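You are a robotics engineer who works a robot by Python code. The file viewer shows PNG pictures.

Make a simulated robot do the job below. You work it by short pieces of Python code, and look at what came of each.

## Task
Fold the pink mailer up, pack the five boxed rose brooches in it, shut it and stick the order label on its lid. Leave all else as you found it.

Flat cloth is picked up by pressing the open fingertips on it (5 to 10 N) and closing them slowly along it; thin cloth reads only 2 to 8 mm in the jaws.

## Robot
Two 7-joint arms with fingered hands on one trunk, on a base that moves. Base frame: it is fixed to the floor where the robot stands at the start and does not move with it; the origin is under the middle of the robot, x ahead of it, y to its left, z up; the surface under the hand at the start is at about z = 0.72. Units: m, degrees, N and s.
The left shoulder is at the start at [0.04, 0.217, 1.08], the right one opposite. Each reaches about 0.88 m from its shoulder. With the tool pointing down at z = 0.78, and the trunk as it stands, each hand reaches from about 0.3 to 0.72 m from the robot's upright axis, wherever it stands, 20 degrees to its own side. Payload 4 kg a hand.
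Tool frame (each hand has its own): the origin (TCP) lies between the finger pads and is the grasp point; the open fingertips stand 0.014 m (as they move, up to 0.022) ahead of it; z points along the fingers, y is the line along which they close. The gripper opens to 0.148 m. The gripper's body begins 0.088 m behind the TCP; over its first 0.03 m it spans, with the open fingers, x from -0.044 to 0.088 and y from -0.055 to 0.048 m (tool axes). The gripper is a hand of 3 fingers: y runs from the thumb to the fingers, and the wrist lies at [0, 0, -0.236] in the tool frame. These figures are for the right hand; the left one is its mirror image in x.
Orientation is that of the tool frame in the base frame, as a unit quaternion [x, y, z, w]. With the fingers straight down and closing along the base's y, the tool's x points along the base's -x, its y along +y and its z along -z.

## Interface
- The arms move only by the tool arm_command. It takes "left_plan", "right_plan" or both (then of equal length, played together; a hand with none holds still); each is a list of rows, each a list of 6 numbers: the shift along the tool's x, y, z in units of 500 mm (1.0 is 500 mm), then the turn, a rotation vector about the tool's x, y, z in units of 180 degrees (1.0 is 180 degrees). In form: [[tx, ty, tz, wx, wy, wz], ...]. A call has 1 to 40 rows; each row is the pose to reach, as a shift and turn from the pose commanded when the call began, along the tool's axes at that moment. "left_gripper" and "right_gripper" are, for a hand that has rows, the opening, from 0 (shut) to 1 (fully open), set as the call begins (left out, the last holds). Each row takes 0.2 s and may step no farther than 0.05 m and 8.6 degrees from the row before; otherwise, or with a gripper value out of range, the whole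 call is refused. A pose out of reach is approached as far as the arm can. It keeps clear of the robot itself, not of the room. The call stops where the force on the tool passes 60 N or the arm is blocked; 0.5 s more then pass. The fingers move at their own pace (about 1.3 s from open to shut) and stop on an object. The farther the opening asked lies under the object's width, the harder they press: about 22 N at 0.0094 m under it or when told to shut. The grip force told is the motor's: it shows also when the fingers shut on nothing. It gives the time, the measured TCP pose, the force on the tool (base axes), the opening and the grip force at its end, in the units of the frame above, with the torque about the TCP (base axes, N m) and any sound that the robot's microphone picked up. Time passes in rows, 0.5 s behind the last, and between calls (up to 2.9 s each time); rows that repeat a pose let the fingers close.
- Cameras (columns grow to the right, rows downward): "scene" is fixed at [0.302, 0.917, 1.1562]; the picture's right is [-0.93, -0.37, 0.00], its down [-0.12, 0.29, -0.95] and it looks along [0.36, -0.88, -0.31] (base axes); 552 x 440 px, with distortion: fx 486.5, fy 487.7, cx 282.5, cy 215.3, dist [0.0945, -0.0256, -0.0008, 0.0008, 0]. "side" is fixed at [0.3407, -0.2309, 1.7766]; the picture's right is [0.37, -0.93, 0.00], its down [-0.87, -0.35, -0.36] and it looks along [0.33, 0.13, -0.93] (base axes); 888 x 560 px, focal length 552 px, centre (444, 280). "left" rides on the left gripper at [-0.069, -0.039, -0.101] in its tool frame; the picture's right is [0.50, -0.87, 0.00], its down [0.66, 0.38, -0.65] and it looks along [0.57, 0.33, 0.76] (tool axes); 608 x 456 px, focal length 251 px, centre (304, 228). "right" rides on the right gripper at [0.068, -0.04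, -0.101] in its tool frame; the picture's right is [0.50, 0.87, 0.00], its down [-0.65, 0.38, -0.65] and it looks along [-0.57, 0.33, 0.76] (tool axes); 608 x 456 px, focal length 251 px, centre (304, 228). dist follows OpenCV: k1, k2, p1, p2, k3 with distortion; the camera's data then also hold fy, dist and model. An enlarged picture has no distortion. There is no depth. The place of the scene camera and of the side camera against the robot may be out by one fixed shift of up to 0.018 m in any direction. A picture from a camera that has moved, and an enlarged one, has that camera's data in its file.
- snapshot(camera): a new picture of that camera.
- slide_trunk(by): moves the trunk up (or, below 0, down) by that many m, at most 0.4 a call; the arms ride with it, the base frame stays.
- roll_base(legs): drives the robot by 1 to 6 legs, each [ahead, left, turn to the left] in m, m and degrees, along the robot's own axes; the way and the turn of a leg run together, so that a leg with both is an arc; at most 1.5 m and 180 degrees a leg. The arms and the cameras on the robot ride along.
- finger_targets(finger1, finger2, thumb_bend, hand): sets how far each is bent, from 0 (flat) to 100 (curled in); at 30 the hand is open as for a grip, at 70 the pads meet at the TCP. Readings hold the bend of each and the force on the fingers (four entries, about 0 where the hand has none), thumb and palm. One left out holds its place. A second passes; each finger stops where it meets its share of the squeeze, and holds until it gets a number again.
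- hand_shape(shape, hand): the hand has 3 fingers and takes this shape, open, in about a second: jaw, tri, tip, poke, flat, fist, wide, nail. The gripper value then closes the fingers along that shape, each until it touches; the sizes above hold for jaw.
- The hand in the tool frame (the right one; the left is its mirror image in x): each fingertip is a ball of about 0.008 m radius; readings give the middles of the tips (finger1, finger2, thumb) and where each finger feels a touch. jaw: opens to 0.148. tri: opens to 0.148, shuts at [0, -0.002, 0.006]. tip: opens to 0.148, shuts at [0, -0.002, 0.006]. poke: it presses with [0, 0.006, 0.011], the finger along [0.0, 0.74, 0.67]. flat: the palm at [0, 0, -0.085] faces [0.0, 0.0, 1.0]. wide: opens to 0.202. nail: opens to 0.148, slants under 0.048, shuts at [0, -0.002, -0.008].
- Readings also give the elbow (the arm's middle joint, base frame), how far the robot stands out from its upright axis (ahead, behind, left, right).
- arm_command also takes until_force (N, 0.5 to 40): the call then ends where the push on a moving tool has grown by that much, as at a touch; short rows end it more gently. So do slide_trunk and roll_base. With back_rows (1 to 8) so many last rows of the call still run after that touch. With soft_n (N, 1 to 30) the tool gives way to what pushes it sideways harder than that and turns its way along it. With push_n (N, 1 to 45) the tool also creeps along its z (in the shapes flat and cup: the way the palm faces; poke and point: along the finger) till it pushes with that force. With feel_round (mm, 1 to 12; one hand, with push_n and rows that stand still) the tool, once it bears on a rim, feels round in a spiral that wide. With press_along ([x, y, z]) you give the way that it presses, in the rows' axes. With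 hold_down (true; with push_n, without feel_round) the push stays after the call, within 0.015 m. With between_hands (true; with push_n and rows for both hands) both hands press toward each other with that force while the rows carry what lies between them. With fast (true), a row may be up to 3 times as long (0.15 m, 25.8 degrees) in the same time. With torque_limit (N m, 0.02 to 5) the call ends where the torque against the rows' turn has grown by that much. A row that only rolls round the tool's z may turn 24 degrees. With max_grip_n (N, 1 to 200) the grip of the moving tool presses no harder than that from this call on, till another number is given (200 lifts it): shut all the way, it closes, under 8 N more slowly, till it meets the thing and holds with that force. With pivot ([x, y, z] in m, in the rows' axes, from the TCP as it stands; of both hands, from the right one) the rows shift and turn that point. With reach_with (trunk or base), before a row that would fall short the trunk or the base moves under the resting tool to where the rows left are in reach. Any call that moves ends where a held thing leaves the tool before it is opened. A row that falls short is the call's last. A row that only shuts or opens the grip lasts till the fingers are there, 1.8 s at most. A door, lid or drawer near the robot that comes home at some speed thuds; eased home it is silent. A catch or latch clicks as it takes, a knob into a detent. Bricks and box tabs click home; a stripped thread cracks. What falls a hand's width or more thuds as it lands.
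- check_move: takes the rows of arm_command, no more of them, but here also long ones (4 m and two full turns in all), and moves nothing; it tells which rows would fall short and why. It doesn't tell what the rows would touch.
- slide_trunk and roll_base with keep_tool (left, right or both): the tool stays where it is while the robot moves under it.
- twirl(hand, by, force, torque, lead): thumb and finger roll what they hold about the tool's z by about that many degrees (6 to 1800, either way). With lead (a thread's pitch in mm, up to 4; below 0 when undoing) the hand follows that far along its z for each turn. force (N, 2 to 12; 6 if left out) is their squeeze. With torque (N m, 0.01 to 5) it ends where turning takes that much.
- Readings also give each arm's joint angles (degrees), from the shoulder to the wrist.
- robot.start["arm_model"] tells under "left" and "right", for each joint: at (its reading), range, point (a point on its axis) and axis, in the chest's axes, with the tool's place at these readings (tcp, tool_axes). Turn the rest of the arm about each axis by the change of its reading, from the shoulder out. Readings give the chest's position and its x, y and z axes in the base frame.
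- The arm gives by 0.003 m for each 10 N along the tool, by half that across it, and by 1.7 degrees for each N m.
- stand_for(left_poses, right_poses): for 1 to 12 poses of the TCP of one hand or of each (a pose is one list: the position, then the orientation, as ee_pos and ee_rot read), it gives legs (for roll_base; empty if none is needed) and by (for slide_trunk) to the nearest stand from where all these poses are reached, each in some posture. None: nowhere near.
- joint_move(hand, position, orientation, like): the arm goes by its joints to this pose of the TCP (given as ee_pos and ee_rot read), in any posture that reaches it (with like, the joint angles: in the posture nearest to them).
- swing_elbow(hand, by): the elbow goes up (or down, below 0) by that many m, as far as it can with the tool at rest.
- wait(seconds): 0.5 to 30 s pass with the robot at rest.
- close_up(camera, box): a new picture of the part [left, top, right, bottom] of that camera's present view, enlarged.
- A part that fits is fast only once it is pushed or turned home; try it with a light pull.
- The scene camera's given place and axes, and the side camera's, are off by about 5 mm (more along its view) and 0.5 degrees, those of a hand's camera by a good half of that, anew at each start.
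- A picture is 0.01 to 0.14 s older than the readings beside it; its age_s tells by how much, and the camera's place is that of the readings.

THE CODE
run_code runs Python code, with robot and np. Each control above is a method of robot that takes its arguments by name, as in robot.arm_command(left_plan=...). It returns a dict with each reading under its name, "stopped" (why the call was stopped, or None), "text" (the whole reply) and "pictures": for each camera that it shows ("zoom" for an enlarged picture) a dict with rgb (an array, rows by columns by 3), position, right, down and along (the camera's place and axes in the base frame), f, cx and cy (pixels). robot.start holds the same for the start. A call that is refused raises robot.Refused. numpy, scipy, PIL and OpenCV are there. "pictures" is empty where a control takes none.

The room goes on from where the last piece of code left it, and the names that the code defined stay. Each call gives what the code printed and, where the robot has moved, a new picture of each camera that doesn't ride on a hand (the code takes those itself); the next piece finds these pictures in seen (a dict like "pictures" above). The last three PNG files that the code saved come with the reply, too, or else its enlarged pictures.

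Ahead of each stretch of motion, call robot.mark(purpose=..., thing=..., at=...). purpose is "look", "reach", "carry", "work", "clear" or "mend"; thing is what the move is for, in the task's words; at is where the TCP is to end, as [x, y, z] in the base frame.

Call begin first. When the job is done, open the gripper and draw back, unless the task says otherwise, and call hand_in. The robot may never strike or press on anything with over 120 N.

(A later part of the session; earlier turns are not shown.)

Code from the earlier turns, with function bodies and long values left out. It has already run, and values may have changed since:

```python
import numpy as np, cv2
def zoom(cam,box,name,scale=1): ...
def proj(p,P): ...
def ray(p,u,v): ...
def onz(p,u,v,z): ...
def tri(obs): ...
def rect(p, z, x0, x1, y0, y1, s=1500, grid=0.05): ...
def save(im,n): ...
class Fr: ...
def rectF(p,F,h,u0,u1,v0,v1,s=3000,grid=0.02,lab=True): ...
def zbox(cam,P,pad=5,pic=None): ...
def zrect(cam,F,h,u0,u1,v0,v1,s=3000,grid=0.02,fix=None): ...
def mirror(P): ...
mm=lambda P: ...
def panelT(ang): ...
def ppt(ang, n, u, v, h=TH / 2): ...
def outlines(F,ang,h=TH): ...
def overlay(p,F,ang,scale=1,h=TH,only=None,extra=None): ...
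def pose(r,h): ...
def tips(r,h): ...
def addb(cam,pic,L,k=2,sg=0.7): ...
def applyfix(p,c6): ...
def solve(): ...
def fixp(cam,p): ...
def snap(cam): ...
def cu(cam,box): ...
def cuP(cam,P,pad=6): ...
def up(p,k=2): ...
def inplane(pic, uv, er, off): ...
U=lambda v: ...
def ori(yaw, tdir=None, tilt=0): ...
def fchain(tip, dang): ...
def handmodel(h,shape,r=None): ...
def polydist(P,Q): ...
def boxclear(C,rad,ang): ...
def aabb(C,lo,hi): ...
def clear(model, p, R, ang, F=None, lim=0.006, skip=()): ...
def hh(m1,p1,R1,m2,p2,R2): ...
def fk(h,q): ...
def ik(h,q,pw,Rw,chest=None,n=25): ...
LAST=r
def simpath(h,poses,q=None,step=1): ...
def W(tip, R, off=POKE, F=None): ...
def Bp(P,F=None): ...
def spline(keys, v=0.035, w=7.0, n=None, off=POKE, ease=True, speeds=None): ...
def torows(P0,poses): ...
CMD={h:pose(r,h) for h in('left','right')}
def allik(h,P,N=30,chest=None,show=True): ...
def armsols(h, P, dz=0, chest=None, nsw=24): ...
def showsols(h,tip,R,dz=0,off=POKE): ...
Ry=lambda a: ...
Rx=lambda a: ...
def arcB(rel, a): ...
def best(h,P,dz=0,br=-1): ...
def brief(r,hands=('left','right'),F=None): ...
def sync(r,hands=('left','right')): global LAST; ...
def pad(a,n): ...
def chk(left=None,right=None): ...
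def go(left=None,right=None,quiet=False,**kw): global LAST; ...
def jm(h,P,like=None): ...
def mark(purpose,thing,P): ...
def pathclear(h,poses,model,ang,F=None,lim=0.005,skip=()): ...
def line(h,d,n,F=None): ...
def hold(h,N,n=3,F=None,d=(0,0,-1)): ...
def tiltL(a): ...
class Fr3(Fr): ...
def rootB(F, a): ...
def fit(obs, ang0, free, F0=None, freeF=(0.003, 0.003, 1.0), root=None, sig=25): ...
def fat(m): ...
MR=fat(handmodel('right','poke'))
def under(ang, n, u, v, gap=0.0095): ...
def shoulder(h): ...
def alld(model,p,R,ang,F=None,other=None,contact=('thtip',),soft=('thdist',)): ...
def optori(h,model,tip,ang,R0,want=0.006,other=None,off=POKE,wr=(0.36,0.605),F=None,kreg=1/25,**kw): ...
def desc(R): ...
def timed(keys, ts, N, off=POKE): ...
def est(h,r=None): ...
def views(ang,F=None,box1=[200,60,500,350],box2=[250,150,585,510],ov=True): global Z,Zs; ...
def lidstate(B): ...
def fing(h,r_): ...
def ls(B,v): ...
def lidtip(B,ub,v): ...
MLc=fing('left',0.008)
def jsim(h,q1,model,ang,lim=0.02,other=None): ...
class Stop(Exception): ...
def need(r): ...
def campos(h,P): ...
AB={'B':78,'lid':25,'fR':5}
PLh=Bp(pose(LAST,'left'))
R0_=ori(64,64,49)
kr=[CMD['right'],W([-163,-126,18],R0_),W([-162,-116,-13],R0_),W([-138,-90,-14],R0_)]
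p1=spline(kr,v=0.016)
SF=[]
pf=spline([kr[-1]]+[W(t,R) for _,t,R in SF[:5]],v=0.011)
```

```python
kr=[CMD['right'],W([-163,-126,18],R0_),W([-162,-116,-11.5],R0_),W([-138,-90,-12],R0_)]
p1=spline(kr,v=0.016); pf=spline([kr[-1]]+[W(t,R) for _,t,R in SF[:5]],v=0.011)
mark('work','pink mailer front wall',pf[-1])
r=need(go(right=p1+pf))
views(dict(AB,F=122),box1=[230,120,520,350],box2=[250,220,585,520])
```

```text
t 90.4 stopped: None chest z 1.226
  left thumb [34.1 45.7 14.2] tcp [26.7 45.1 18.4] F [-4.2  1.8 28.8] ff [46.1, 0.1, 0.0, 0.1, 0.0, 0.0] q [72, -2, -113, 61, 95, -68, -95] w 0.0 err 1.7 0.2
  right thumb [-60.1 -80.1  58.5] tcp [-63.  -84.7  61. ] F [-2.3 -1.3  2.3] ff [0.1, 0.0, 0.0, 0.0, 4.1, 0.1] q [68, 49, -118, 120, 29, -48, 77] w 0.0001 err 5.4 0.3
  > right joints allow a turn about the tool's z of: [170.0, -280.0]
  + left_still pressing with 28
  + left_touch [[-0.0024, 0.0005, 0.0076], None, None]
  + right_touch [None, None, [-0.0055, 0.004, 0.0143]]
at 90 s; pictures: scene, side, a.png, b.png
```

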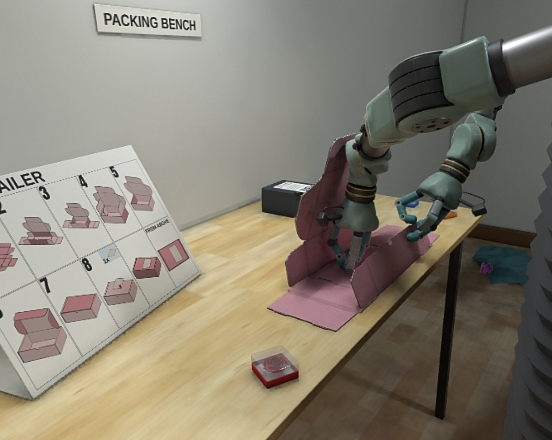

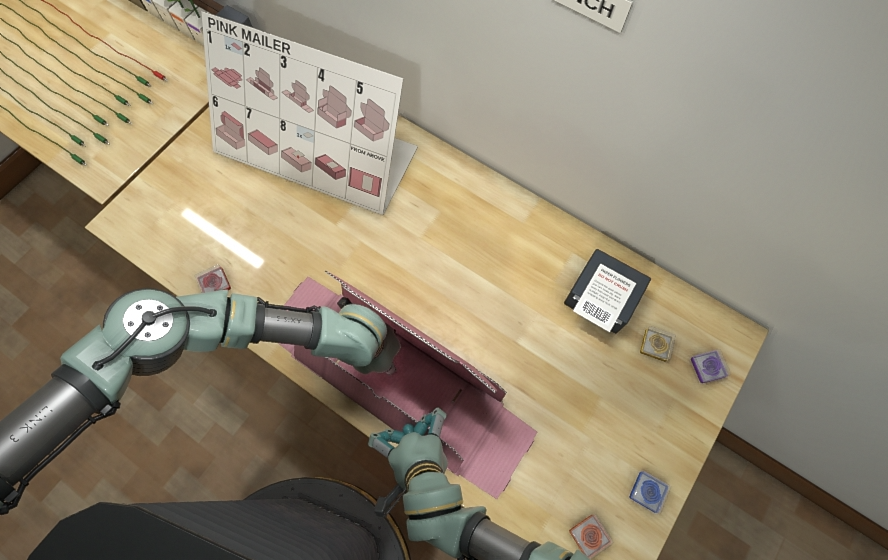

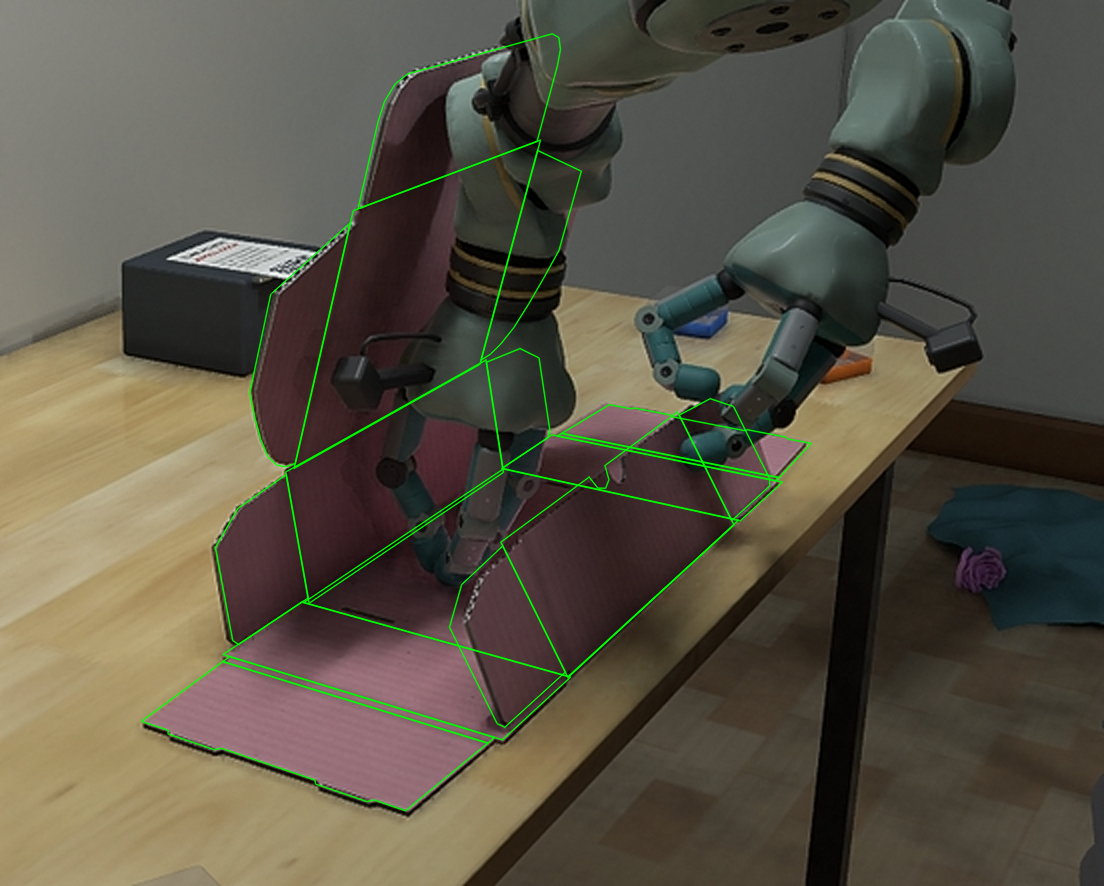

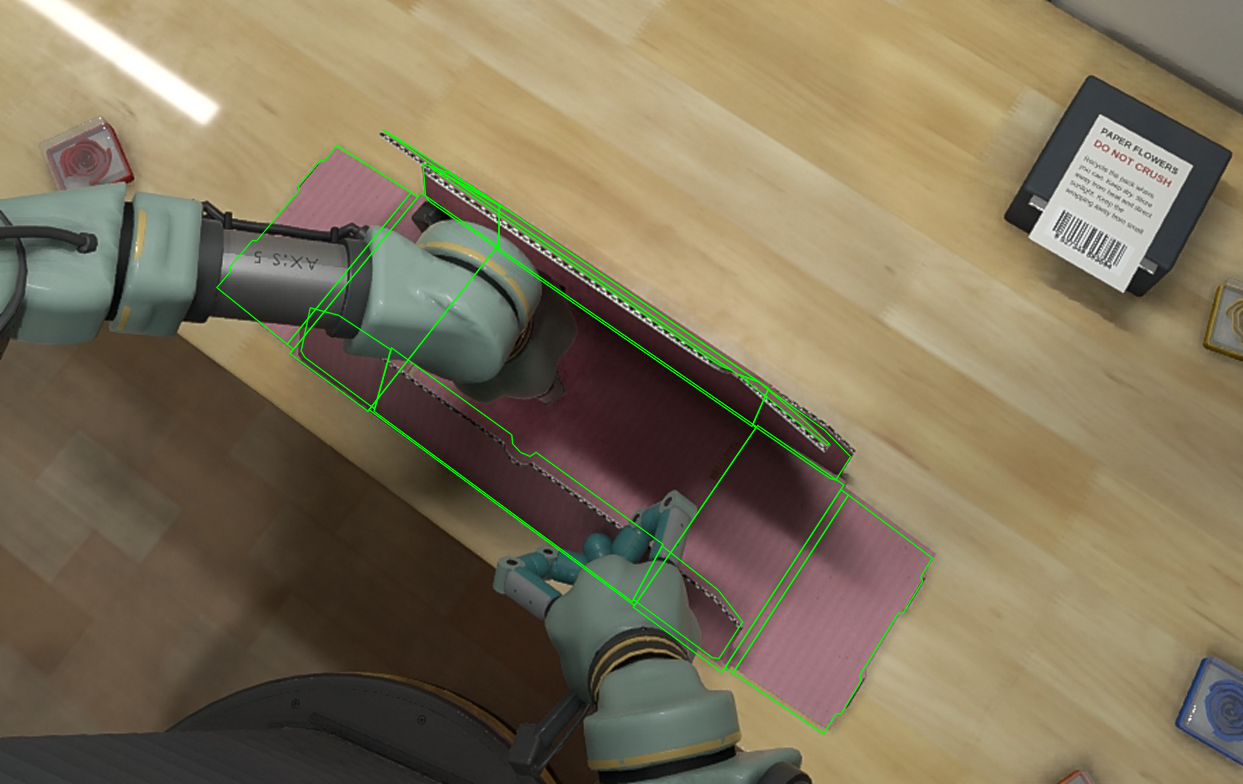

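```python
CMD['right']=est('right')
kr=[CMD['right']]+[W(under(dict(F=a_),'F',-76.3-56,vv),R) for a_,vv,R in ((132,-78,ori(56,56,33)),(142,-76,ori(55,55,32)),(150,-76,ori(55,55,32)))]
pr=spline(kr,v=0.005)
mark('work','pink mailer front wall',pr[-1])
r=go(right=pr,until_force=6)
views(dict(AB,F=143),box1=[230,120,520,350],box2=[250,220,585,520])
```

```text
t 92.5 stopped: stopped in row 8 (right hand): the force on the tool changed by as much as was asked; the commanded pose now lies on the row's line, as far along as the tool got chest z 1.2255
  left thumb [34.2 45.6 14.2] tcp [26.8 45.1 18.4] F [-4.9  2.1 29.9] ff [46.3, 0.0, 0.0, 0.1, 0.1, 0.1] q [72, -2, -113, 61, 95, -68, -95] w 0.0 err 1.8 0.2
  right thumb [-44.2 -78.2  46.2] tcp [-45.9 -80.9  52.6] F [-2.3 -2.2  4. ] ff [0.0, 0.1, 0.0, 0.0, 4.0, 0.0] q [72, 46, -120, 116, 33, -46, 77] w 0.0001 err 0.0 0.0
  > right joints allow a turn about the tool's z of: [170.0, -280.0]
  > stopped in row 8 (right hand): the force on the tool changed by as much as was asked; the commanded pose now lies on the row's line, as far along as the tool got
  + left_still pressing with 28
  + left_touch [[-0.0022, 0.0006, 0.0079], None, None]
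  + right_touch [None, None, [-0.0055, -0.0001, 0.0165]]
at 92 s; pictures: scene, side, a.png, b.png
```

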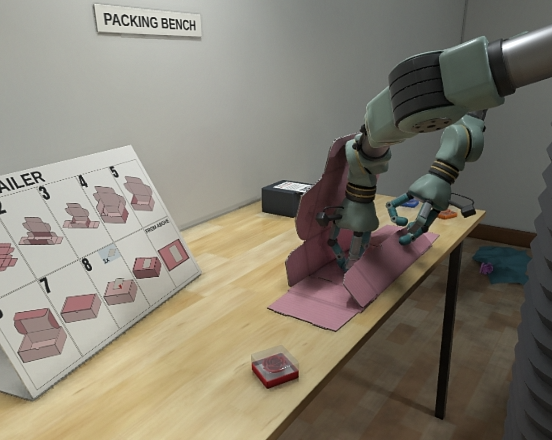

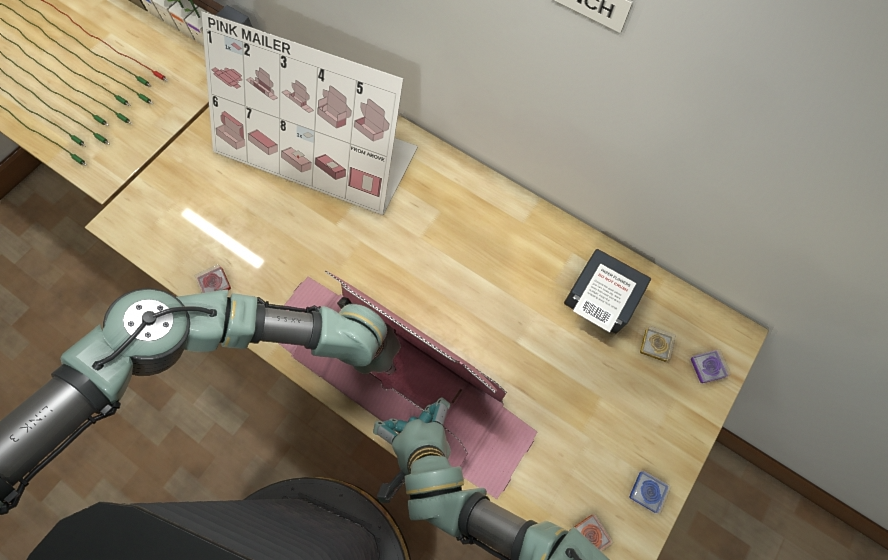

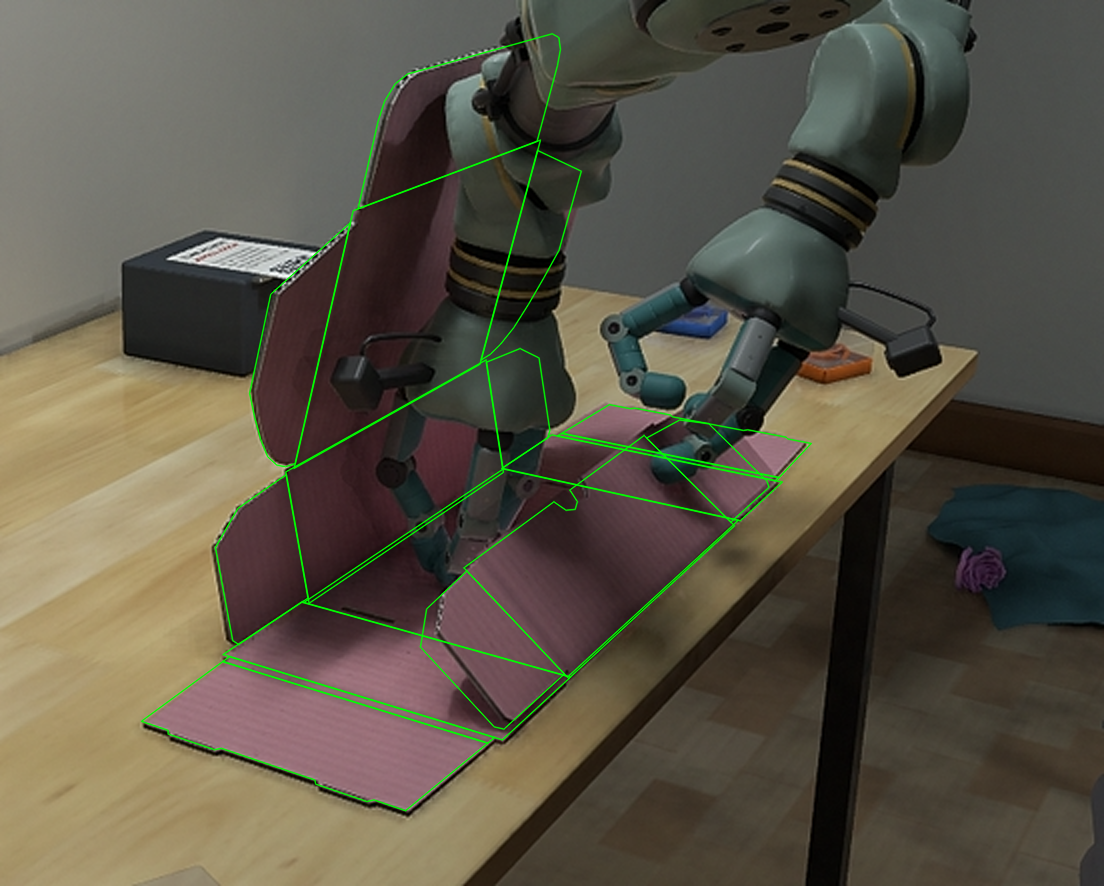

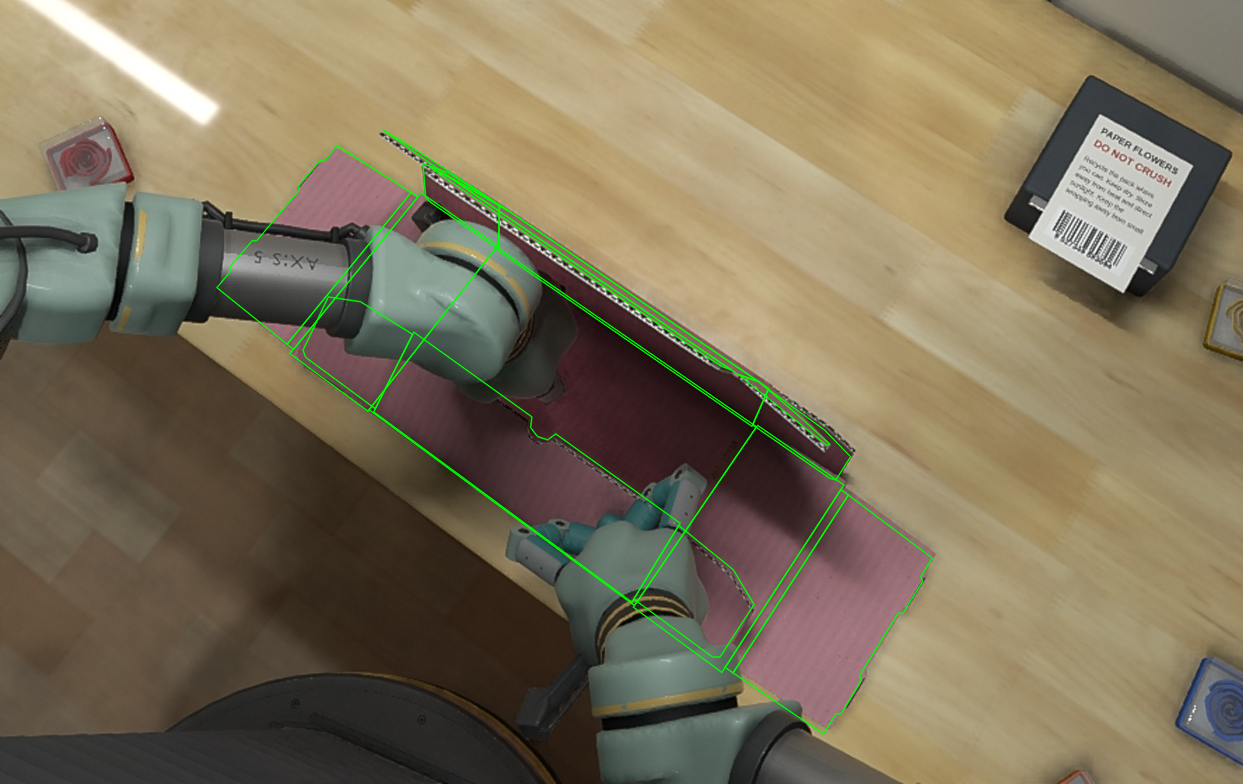

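```python
r=robot.wait(seconds=2.0); LAST=r; brief(r,('right',))
CMD['right']=est('right')
kr=[CMD['right']]+[W(under(dict(F=a_),'F',-76.3-lev,vv),R) for a_,lev,vv,R in ((120,56,-80,ori(56,56,34)),(98,57,-84,ori(58,58,36)),(78,58,-92,ori(62,62,38)),(62,60,-112,ori(66,66,40)))]
pr=spline(kr,v=0.016)
mark('clear','pink mailer front wall',pr[-1])
r=go(right=pr)
views(dict(AB,F=78),box1=[230,120,520,350],box2=[250,220,585,520])
```

```text
t 94.5 stopped: None chest z 1.2255
  right thumb [-44.3 -77.7  45.7] tcp [-45.5 -79.7  51.3] F [-1.7 -1.   2.3] ff [0.0, 0.1, 0.0, 0.0, 3.2, 0.0] q [72, 45, -120, 116, 34, -47, 78] w 0.0001 err 1.8 0.6
  + left_mean force [-4.17, 3.09, 28.97]
  + left_still pressing with 28
  + left_touch [[-0.0023, 0.0002, 0.0078], None, None]
  + right_mean force [-2.41, -0.82, 3.21]
  + right_touch [None, None, [-0.0052, 0.0014, 0.0148]]
t 96.5 stopped: None chest z 1.2255
  left thumb [34.2 45.7 14.2] tcp [26.8 45.1 18.4] F [-6.4  1.8 29.4] ff [46.8, 0.0, 0.0, 0.0, 0.0, 0.0] q [72, -2, -113, 61, 95, -68, -95] w 0.0 err 1.8 0.1
  right thumb [-115.5 -113.1   48.3] tcp [-117.2 -116.8   53.2] F [ 0.4 -0.3  0.4] ff [0.0, 0.0, 0.1, 0.0, 0.1, 0.0] q [62, 58, -119, 124, 10, -35, 70] w 0.0001 err 1.9 0.2
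  > right joints allow a turn about the tool's z of: [180.0, -280.0]
  + left_still pressing with 28
  + left_touch [[-0.0025, 0.0006, 0.0089], None, None]
at 96 s; pictures: scene, side, a.png, b.png
```

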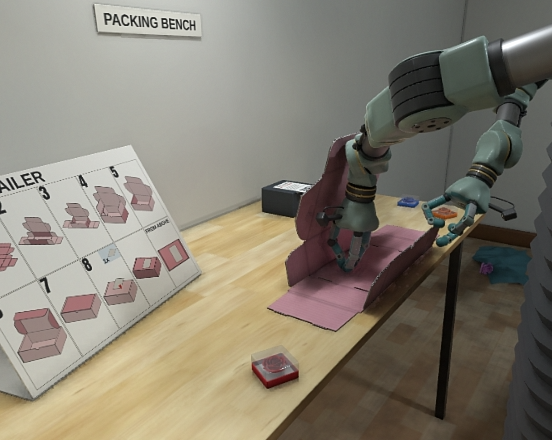

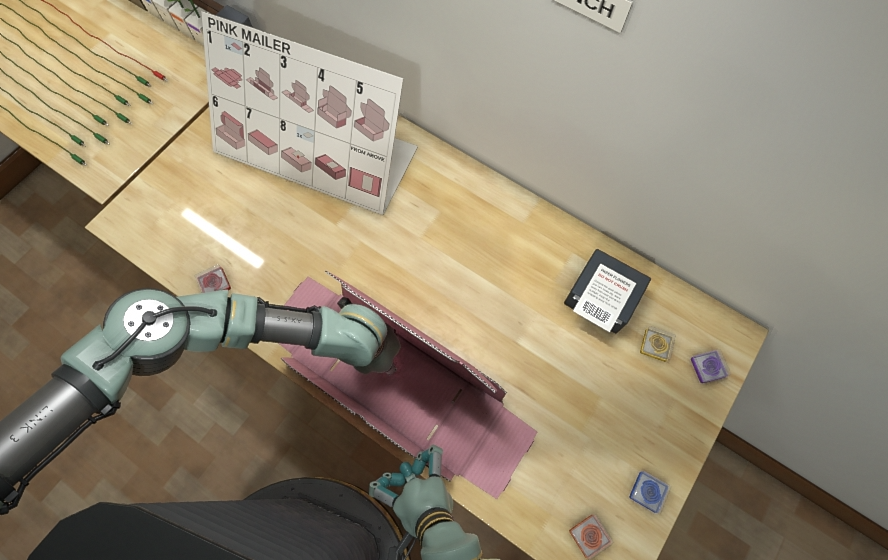

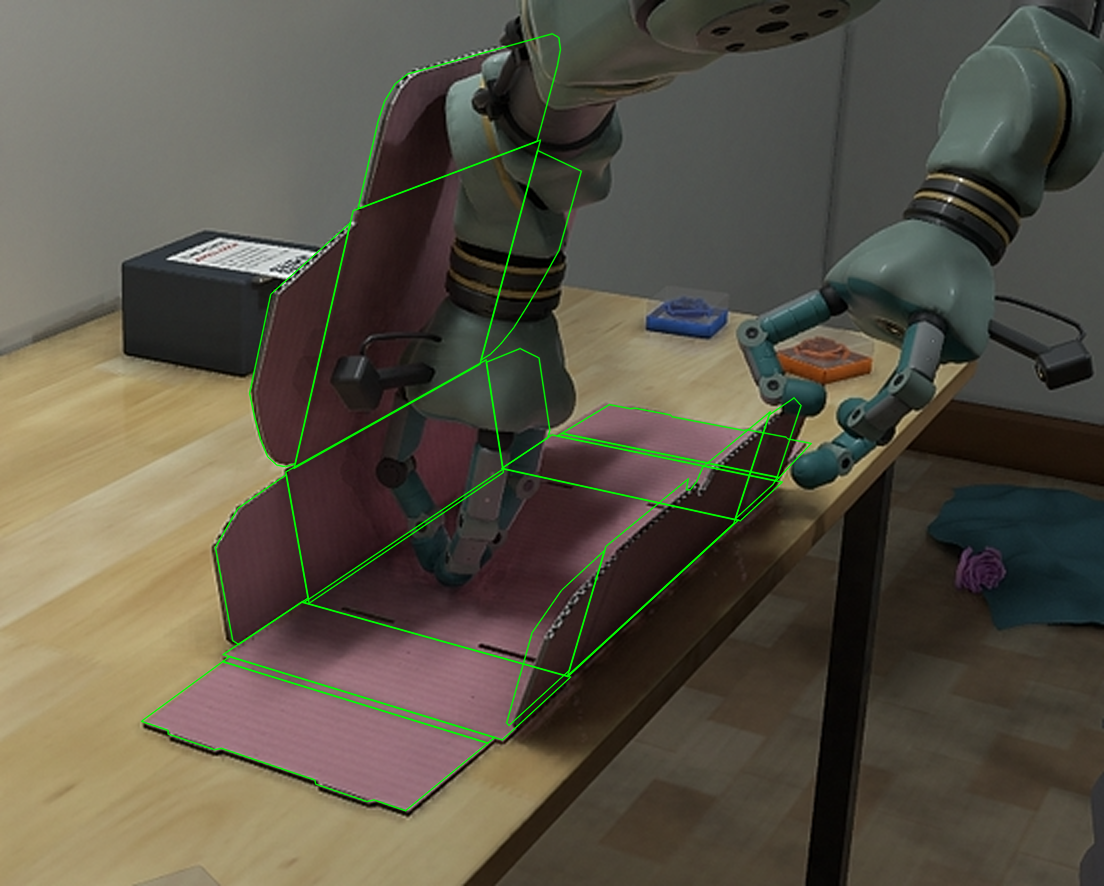

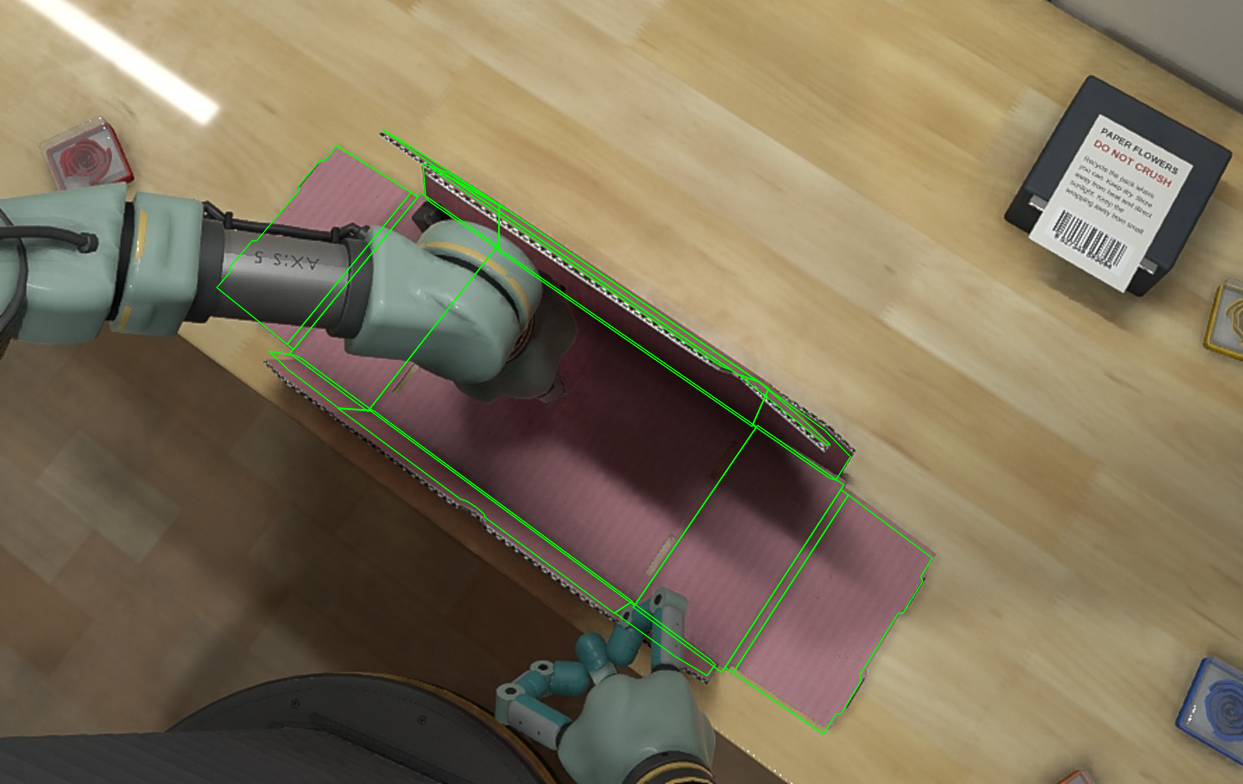

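```python
AB={'B':78,'lid':25,'fR':5,'F':73}; PLh=Bp(pose(LAST,'left'))
def plan_ear(h,model,name,wall,specs,base,other,sgn_u,sgn_v,hz=44,al=52,kreg=1/8):
    out=[]
    for e,wl,R0 in specs:
        a=dict(base); a[wall]=wl; a[name]=e
        tip=under(a,name,sgn_u*(76.3+hz),sgn_v*(117+al))
        R=optori(h,model,tip,a,R0,want=0.004,wr=(0.37,0.615),kreg=kreg,other=other); P=W(tip,R); out.append((e,tip,R,a))
        print(name,e,tip.round(),desc(R),clear(model,*Bp(P),a,lim=0.003,skip=('thtip',)),hh(model,*Bp(P),*other)[0],best(h,P,0,-1))
    return out
EF=plan_ear('right',MR,'eFR','F',[(0,74,ori(62,62,42)),(15,86,ori(62,62,42)),(45,87,ori(70,70,42)),(80,86,ori(80,80,42)),(105,84,ori(88,88,42)),(130,82,ori(95,95,42))],AB,(MLc,*PLh),-1,-1)
AB2=dict(AB,eFR=67)
EB=plan_ear('right',MR,'eBR','B',[(0,78,ori(105,105,50)),(15,82,ori(105,105,50)),(45,83,ori(100,100,48)),(80,82,ori(92,92,45)),(105,80,ori(86,86,42)),(130,78,ori(80,80,40))],AB2,(MLc,*PLh),1,-1,hz=44)
```

```text
eFR 0 [ -99. -169.   41.] [62, 62, 42] {'eFR:thdist': 2.4} 186 ([56, 66, -114, 119, 1, -24, 70], 25)
eFR 15 [ -77. -170.   46.] [62, 62, 42] {} 176 ([58, 66, -113, 116, 8, -20, 63], 28)
eFR 45 [ -50. -162.   47.] [70, 70, 42] {} 158 ([69, 61, -122, 108, 26, -8, 39], 25)
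eFR 80 [ -30. -137.   49.] [80, 80, 42] {} 129 ([58, 59, -102, 100, 104, -21, -40], 44)
eFR 105 [ -28. -114.   51.] [88, 88, 42] {} 106 ([57, 55, -97, 96, 115, -31, -51], 48)
eFR 130 [-36. -92.  52.] [95, 100, 42] {} 83 ([56, 51, -92, 90, 124, -44, -56], 40)
eBR 0 [  96. -169.   42.] [101, 94, 44] {'eBR:thdist': 0.9} 178 ([46, 37, -52, 47, 131, -83, -78], 33)
eBR 15 [  80. -170.   45.] [103, 98, 46] {'eBR:thdist': 2.4} 172 ([45, 37, -50, 47, 133, -88, -77], 31)
eBR 45 [  53. -162.   49.] [100, 100, 48] {} 155 ([43, 42, -56, 56, 137, -82, -73], 27)
eBR 80 [  34. -137.   52.] [85, 92, 51] {'fR:f2mid': 3.0} 127 ([42, 48, -67, 71, 138, -60, -66], 26)
eBR 105 [  32. -114.   54.] [67, 82, 58] {'fR:f2mid': 2.4} 104 ([35, 49, -63, 77, 139, -45, -61], 25)
eBR 130 [ 40. -92.  54.] [81, 52, 49] {'fR:f2prox': 1.3} 78 ([51, 52, -94, 101, 20, -25, 31], 43)
at 96 s; pictures: none, as the robot has not moved
```

```python
EF=plan_ear('right',MR,'eFR','F',[(0,74,ori(60,60,34)),(15,86,ori(60,60,32)),(45,87,ori(66,66,28)),(80,86,ori(74,74,26)),(105,84,ori(82,82,26)),(132,82,ori(90,90,28))],AB,(MLc,*PLh),-1,-1,hz=48)
CMD['right']=est('right')
kr=[CMD['right'],W(EF[0][1]+[-12,8,0],EF[0][2])]+[W(t,R) for _,t,R,_ in EF[1:]]
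pe=spline(kr,speeds=[0.02]+[0.012]*5); print(len(pe),pathclear('right',pe[:4],MR,AB),chk(None,pe))
```

```text
eFR 0 [-100. -169.   45.] [60, 60, 34] {'eFR:thdist': 2.3} 186 ([58, 65, -112, 122, 27, -36, 57], 22)
eFR 15 [ -77. -170.   50.] [60, 60, 32] {} 176 ([61, 64, -110, 120, 38, -37, 48], 24)
eFR 45 [ -50. -162.   51.] [66, 66, 28] {} 155 ([64, 60, -107, 114, 60, -39, 27], 30)
eFR 80 [ -30. -137.   53.] [74, 74, 26] {} 129 ([66, 55, -105, 108, 75, -43, 11], 36)
eFR 105 [ -29. -114.   55.] [82, 82, 26] {} 103 ([67, 52, -104, 104, 84, -45, -1], 40)
eFR 132 [-37. -90.  55.] [90, 90, 28] {} 73 ([67, 49, -104, 102, 90, -44, -13], 42)
17 {'eFR:f2dist': (2.2, 1)} every row is in reach
right fingertips at the last pose, as now bent (base frame): [[0.426, -0.169, 0.809], [0.458, -0.178, 0.809], [0.444, -0.164, 0.771]]
at 96 s; pictures: scene, side
```

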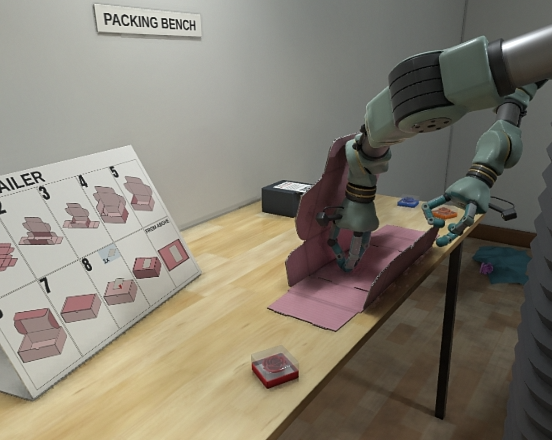

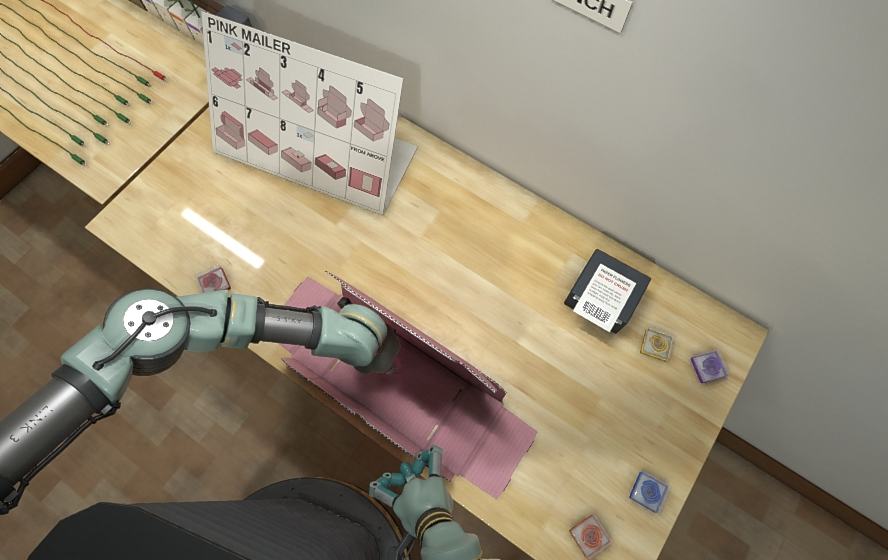

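```python
mark('work','pink mailer right front ear',pe[-1])
r=need(go(right=pe))
views(dict(AB,F=82,eFR=132),box1=[300,150,480,320],box2=[370,330,560,520])
```

```text
t 101.3 stopped: None chest z 1.2263
  left thumb [34.2 45.6 14.2] tcp [26.8 45.1 18.4] F [-4.   0.9 27.5] ff [0.0, 0.1, 0.0, 0.0, 0.1, 0.0] q [72, -2, -113, 61, 95, -68, -95] w 0.0 err 1.8 0.3
  right thumb [-35.1 -93.8  50.6] tcp [-34.7 -98.   55.5] F [-0.6 -0.2  0.3] ff [0.1, 0.1, 0.0, 0.0, 0.8, 0.0] q [92, 36, -146, 103, 85, -10, -8] w 0.0001 err 4.9 0.2
  > right joints allow a turn about the tool's z of: [180.0, -170.0]
  + left_still pressing with 28
  + right_touch [None, None, [0.0056, 0.002, 0.0148]]
at 101 s; pictures: scene, side, a.png, b.png
```

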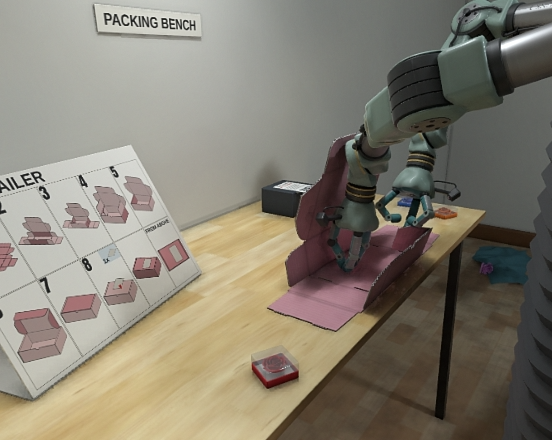

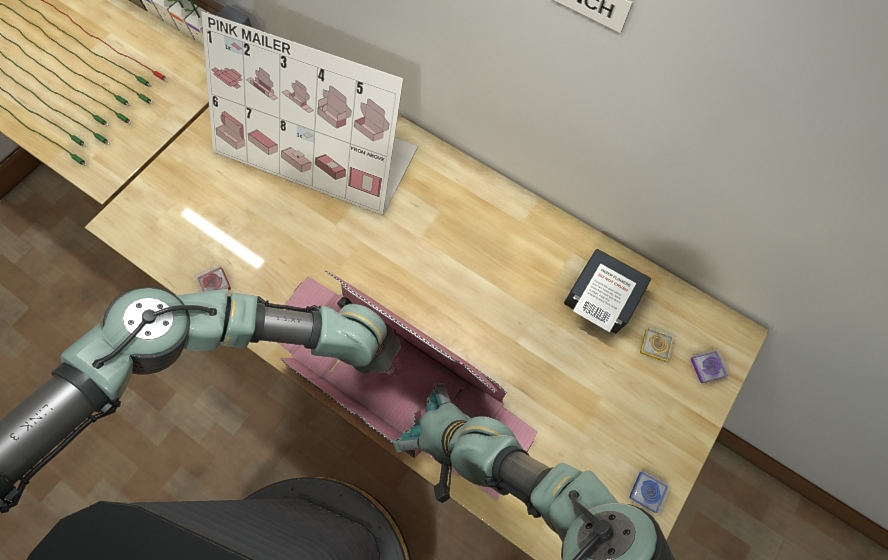

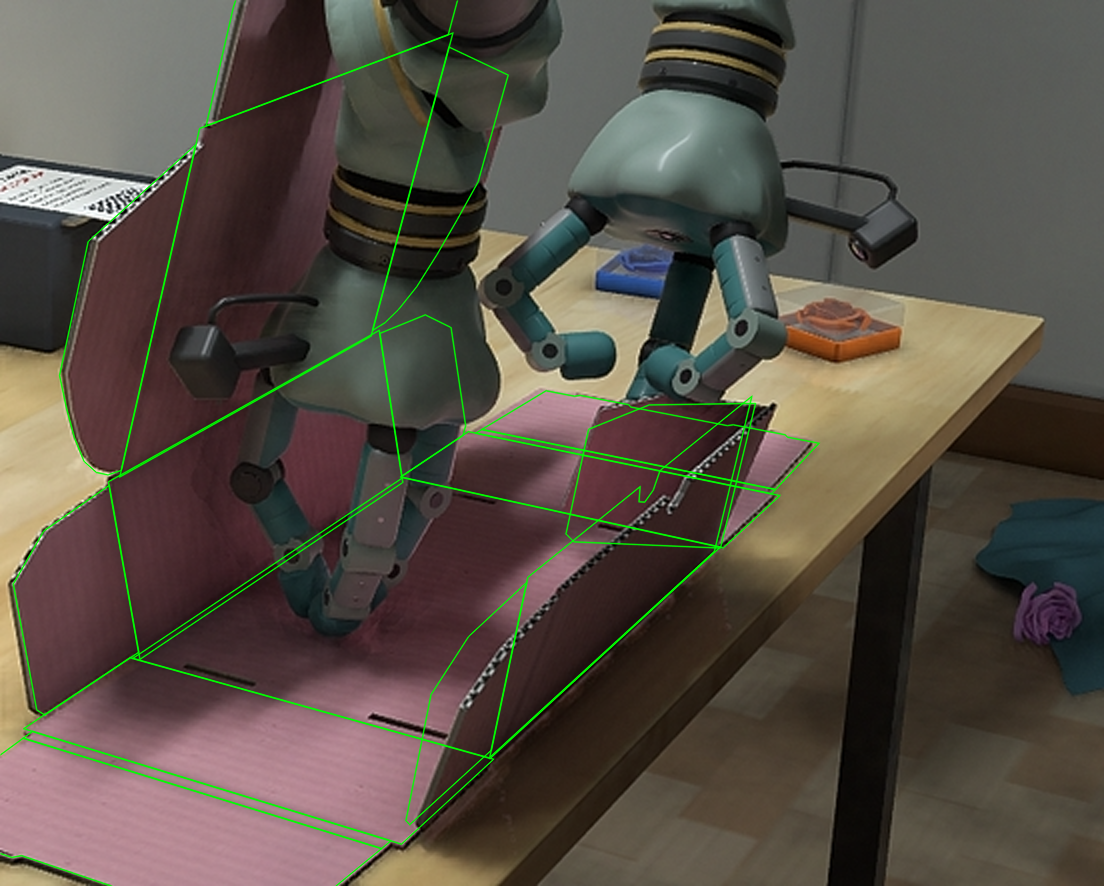

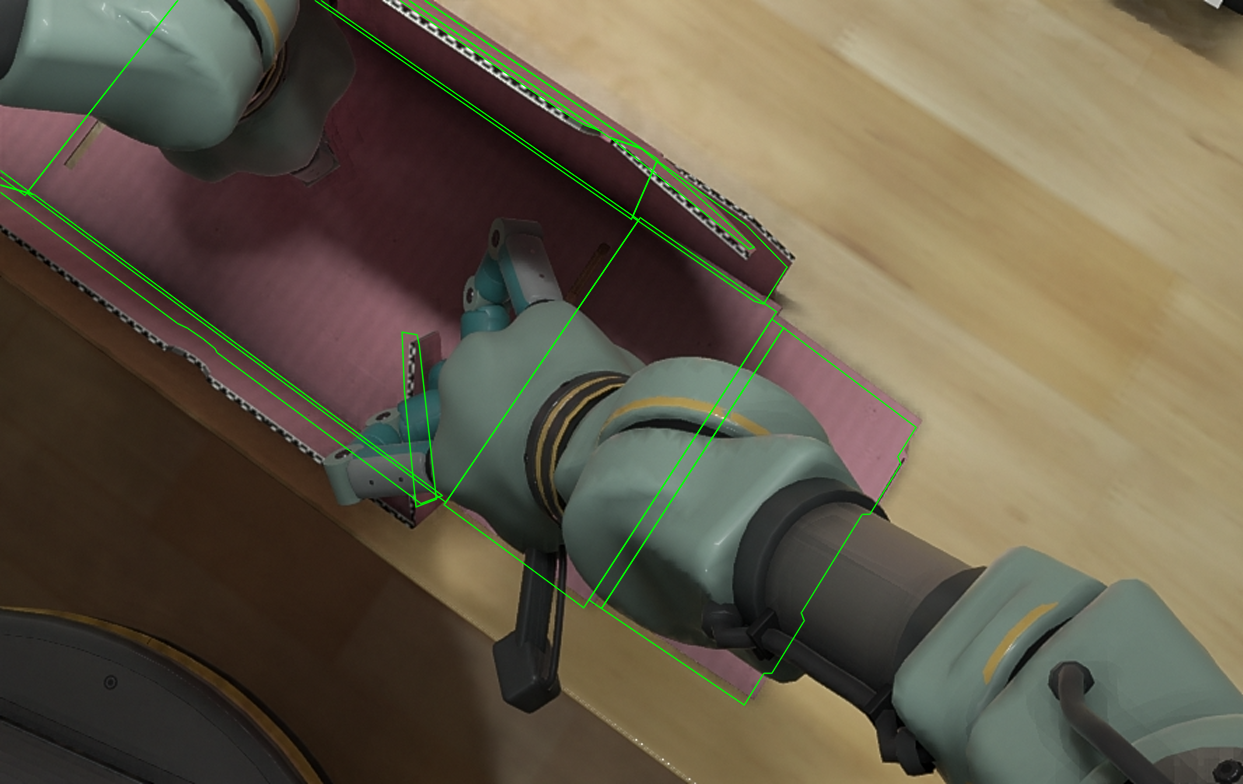

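```python
AB2=dict(AB,eFR=67,lid=25.5)
EB=plan_ear('right',MR,'eBR','B',[(0,78,ori(95,92,44)),(15,81,ori(95,92,44)),(45,82,ori(90,90,46)),(80,81,ori(78,80,48)),(105,79,ori(70,70,48)),(134,77,ori(68,55,48))],AB2,(MLc,*PLh),1,-1,hz=42)
CMD['right']=est('right'); Rc=Bp(CMD['right'])[1]
k0=[CMD['right'],W([-39,-87,51],Rc)]
k1=[k0[-1],W([-33,-120,52],ori(90,90,32)),W([-26,-168,52],ori(90,90,36)),W([30,-208,50],ori(92,92,42)),W([98,-204,43],EB[0][2]),W(EB[0][1]+[9,-6,0],EB[0][2])]
pa=spline(k0,v=0.004)+spline(k1,v=0.024)
pb=spline([k1[-1]]+[W(t,R) for _,t,R,_ in EB[1:]],v=0.013)
print(len(pa),len(pb),pathclear('right',pa[9:],MR,AB2)); print(chk(None,pa+pb))
```

```text
eBR 0 [  96. -169.   40.] [97, 94, 44] {'eBR:thdist': 0.6} 176 ([46, 38, -54, 48, 131, -81, -74], 33)
eBR 15 [  80. -170.   43.] [95, 92, 44] {'eBR:thdist': 1.8} 172 ([46, 44, -62, 57, 134, -72, -73], 30)
eBR 45 [  53. -162.   47.] [90, 90, 46] {} 155 ([45, 49, -69, 68, 136, -60, -70], 28)
eBR 80 [  34. -137.   51.] [78, 80, 48] {} 127 ([80, 47, -139, 83, -146, -25, -131], 8)
eBR 105 [  32. -114.   53.] [66, 54, 55] {'fR:f2prox': 2.2} 97 ([55, 55, -105, 100, -28, -18, 92], 42)
eBR 134 [ 42. -89.  53.] [67, 46, 51] {'fR:f2prox': 2.8} 65 ([59, 50, -108, 103, -4, -32, 77], 39)
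17 14 {'eBR:f1dist': (4.8, 7)}
every row is in reach
right fingertips at the last pose, as now bent (base frame): [[0.486, -0.176, 0.797], [0.508, -0.199, 0.806], [0.519, -0.176, 0.771]]
at 101 s; pictures: scene, side
```

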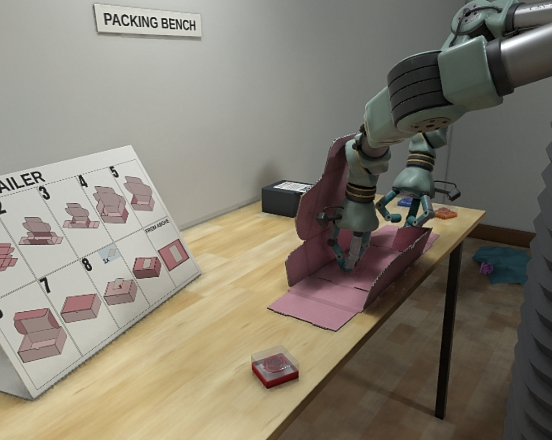

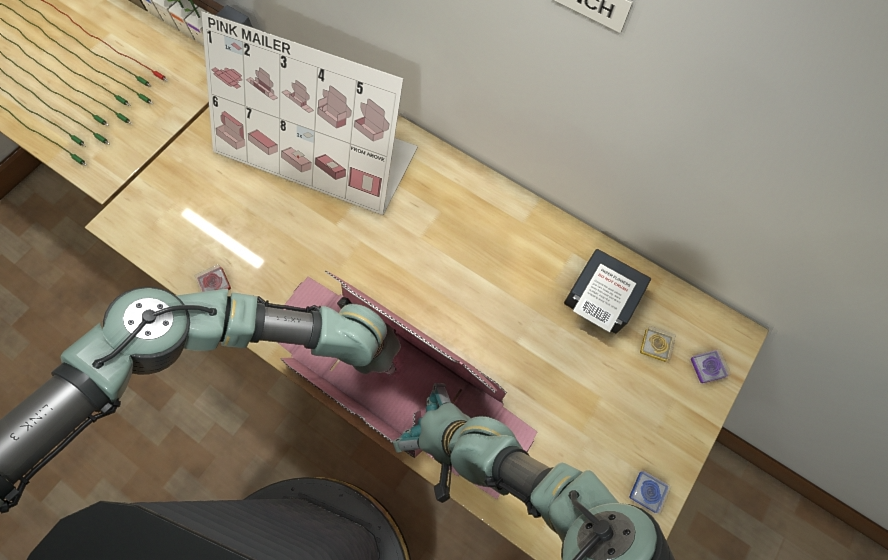

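```python
A_=dict(AB2,B=82,eBR=170)
print({k:v for k,v in pathclear('right',pb,MR,A_,lim=0.003).items() if not k.startswith('eBR')})
mark('reach','pink mailer right back ear',pa[-1])
r=need(go(right=pa,quiet=True))
mark('work','pink mailer right back ear',pb[-1])
r=need(go(right=pb))
views(dict(AB2,eBR=130),box1=[300,150,480,320],box2=[370,330,560,520])
```

```text
{'fR:f2mid': (-3.7, 9), 'fR:f2prox': (-8.6, 9)}
t 109.9 stopped: None chest z 1.2285
  left thumb [35.3 46.6 13.5] tcp [27.1 45.3 18.2] F [-3.9  0.4 29.2] ff [0.1, 0.1, 0.0, 0.1, 0.0, 0.1] q [72, -2, -113, 60, 95, -68, -95] w 0.0 err 1.7 0.3
  right thumb [ 40.3 -88.7  52.4] tcp [ 36.1 -93.1  55.9] F [ 1.1 -0.2  0.5] ff [0.0, 0.0, 0.1, 0.0, 0.6, 0.1] q [26, 47, -59, 104, 31, -37, 21] w 0.0001 err 3.4 0.5
  > right joints allow a turn about the tool's z of: [210.0, -290.0]
  + left_still pressing with 28
  + right_touch [None, None, [0.0034, 0.0017, 0.0159]]
at 110 s; pictures: scene, side, a.png, b.png
```

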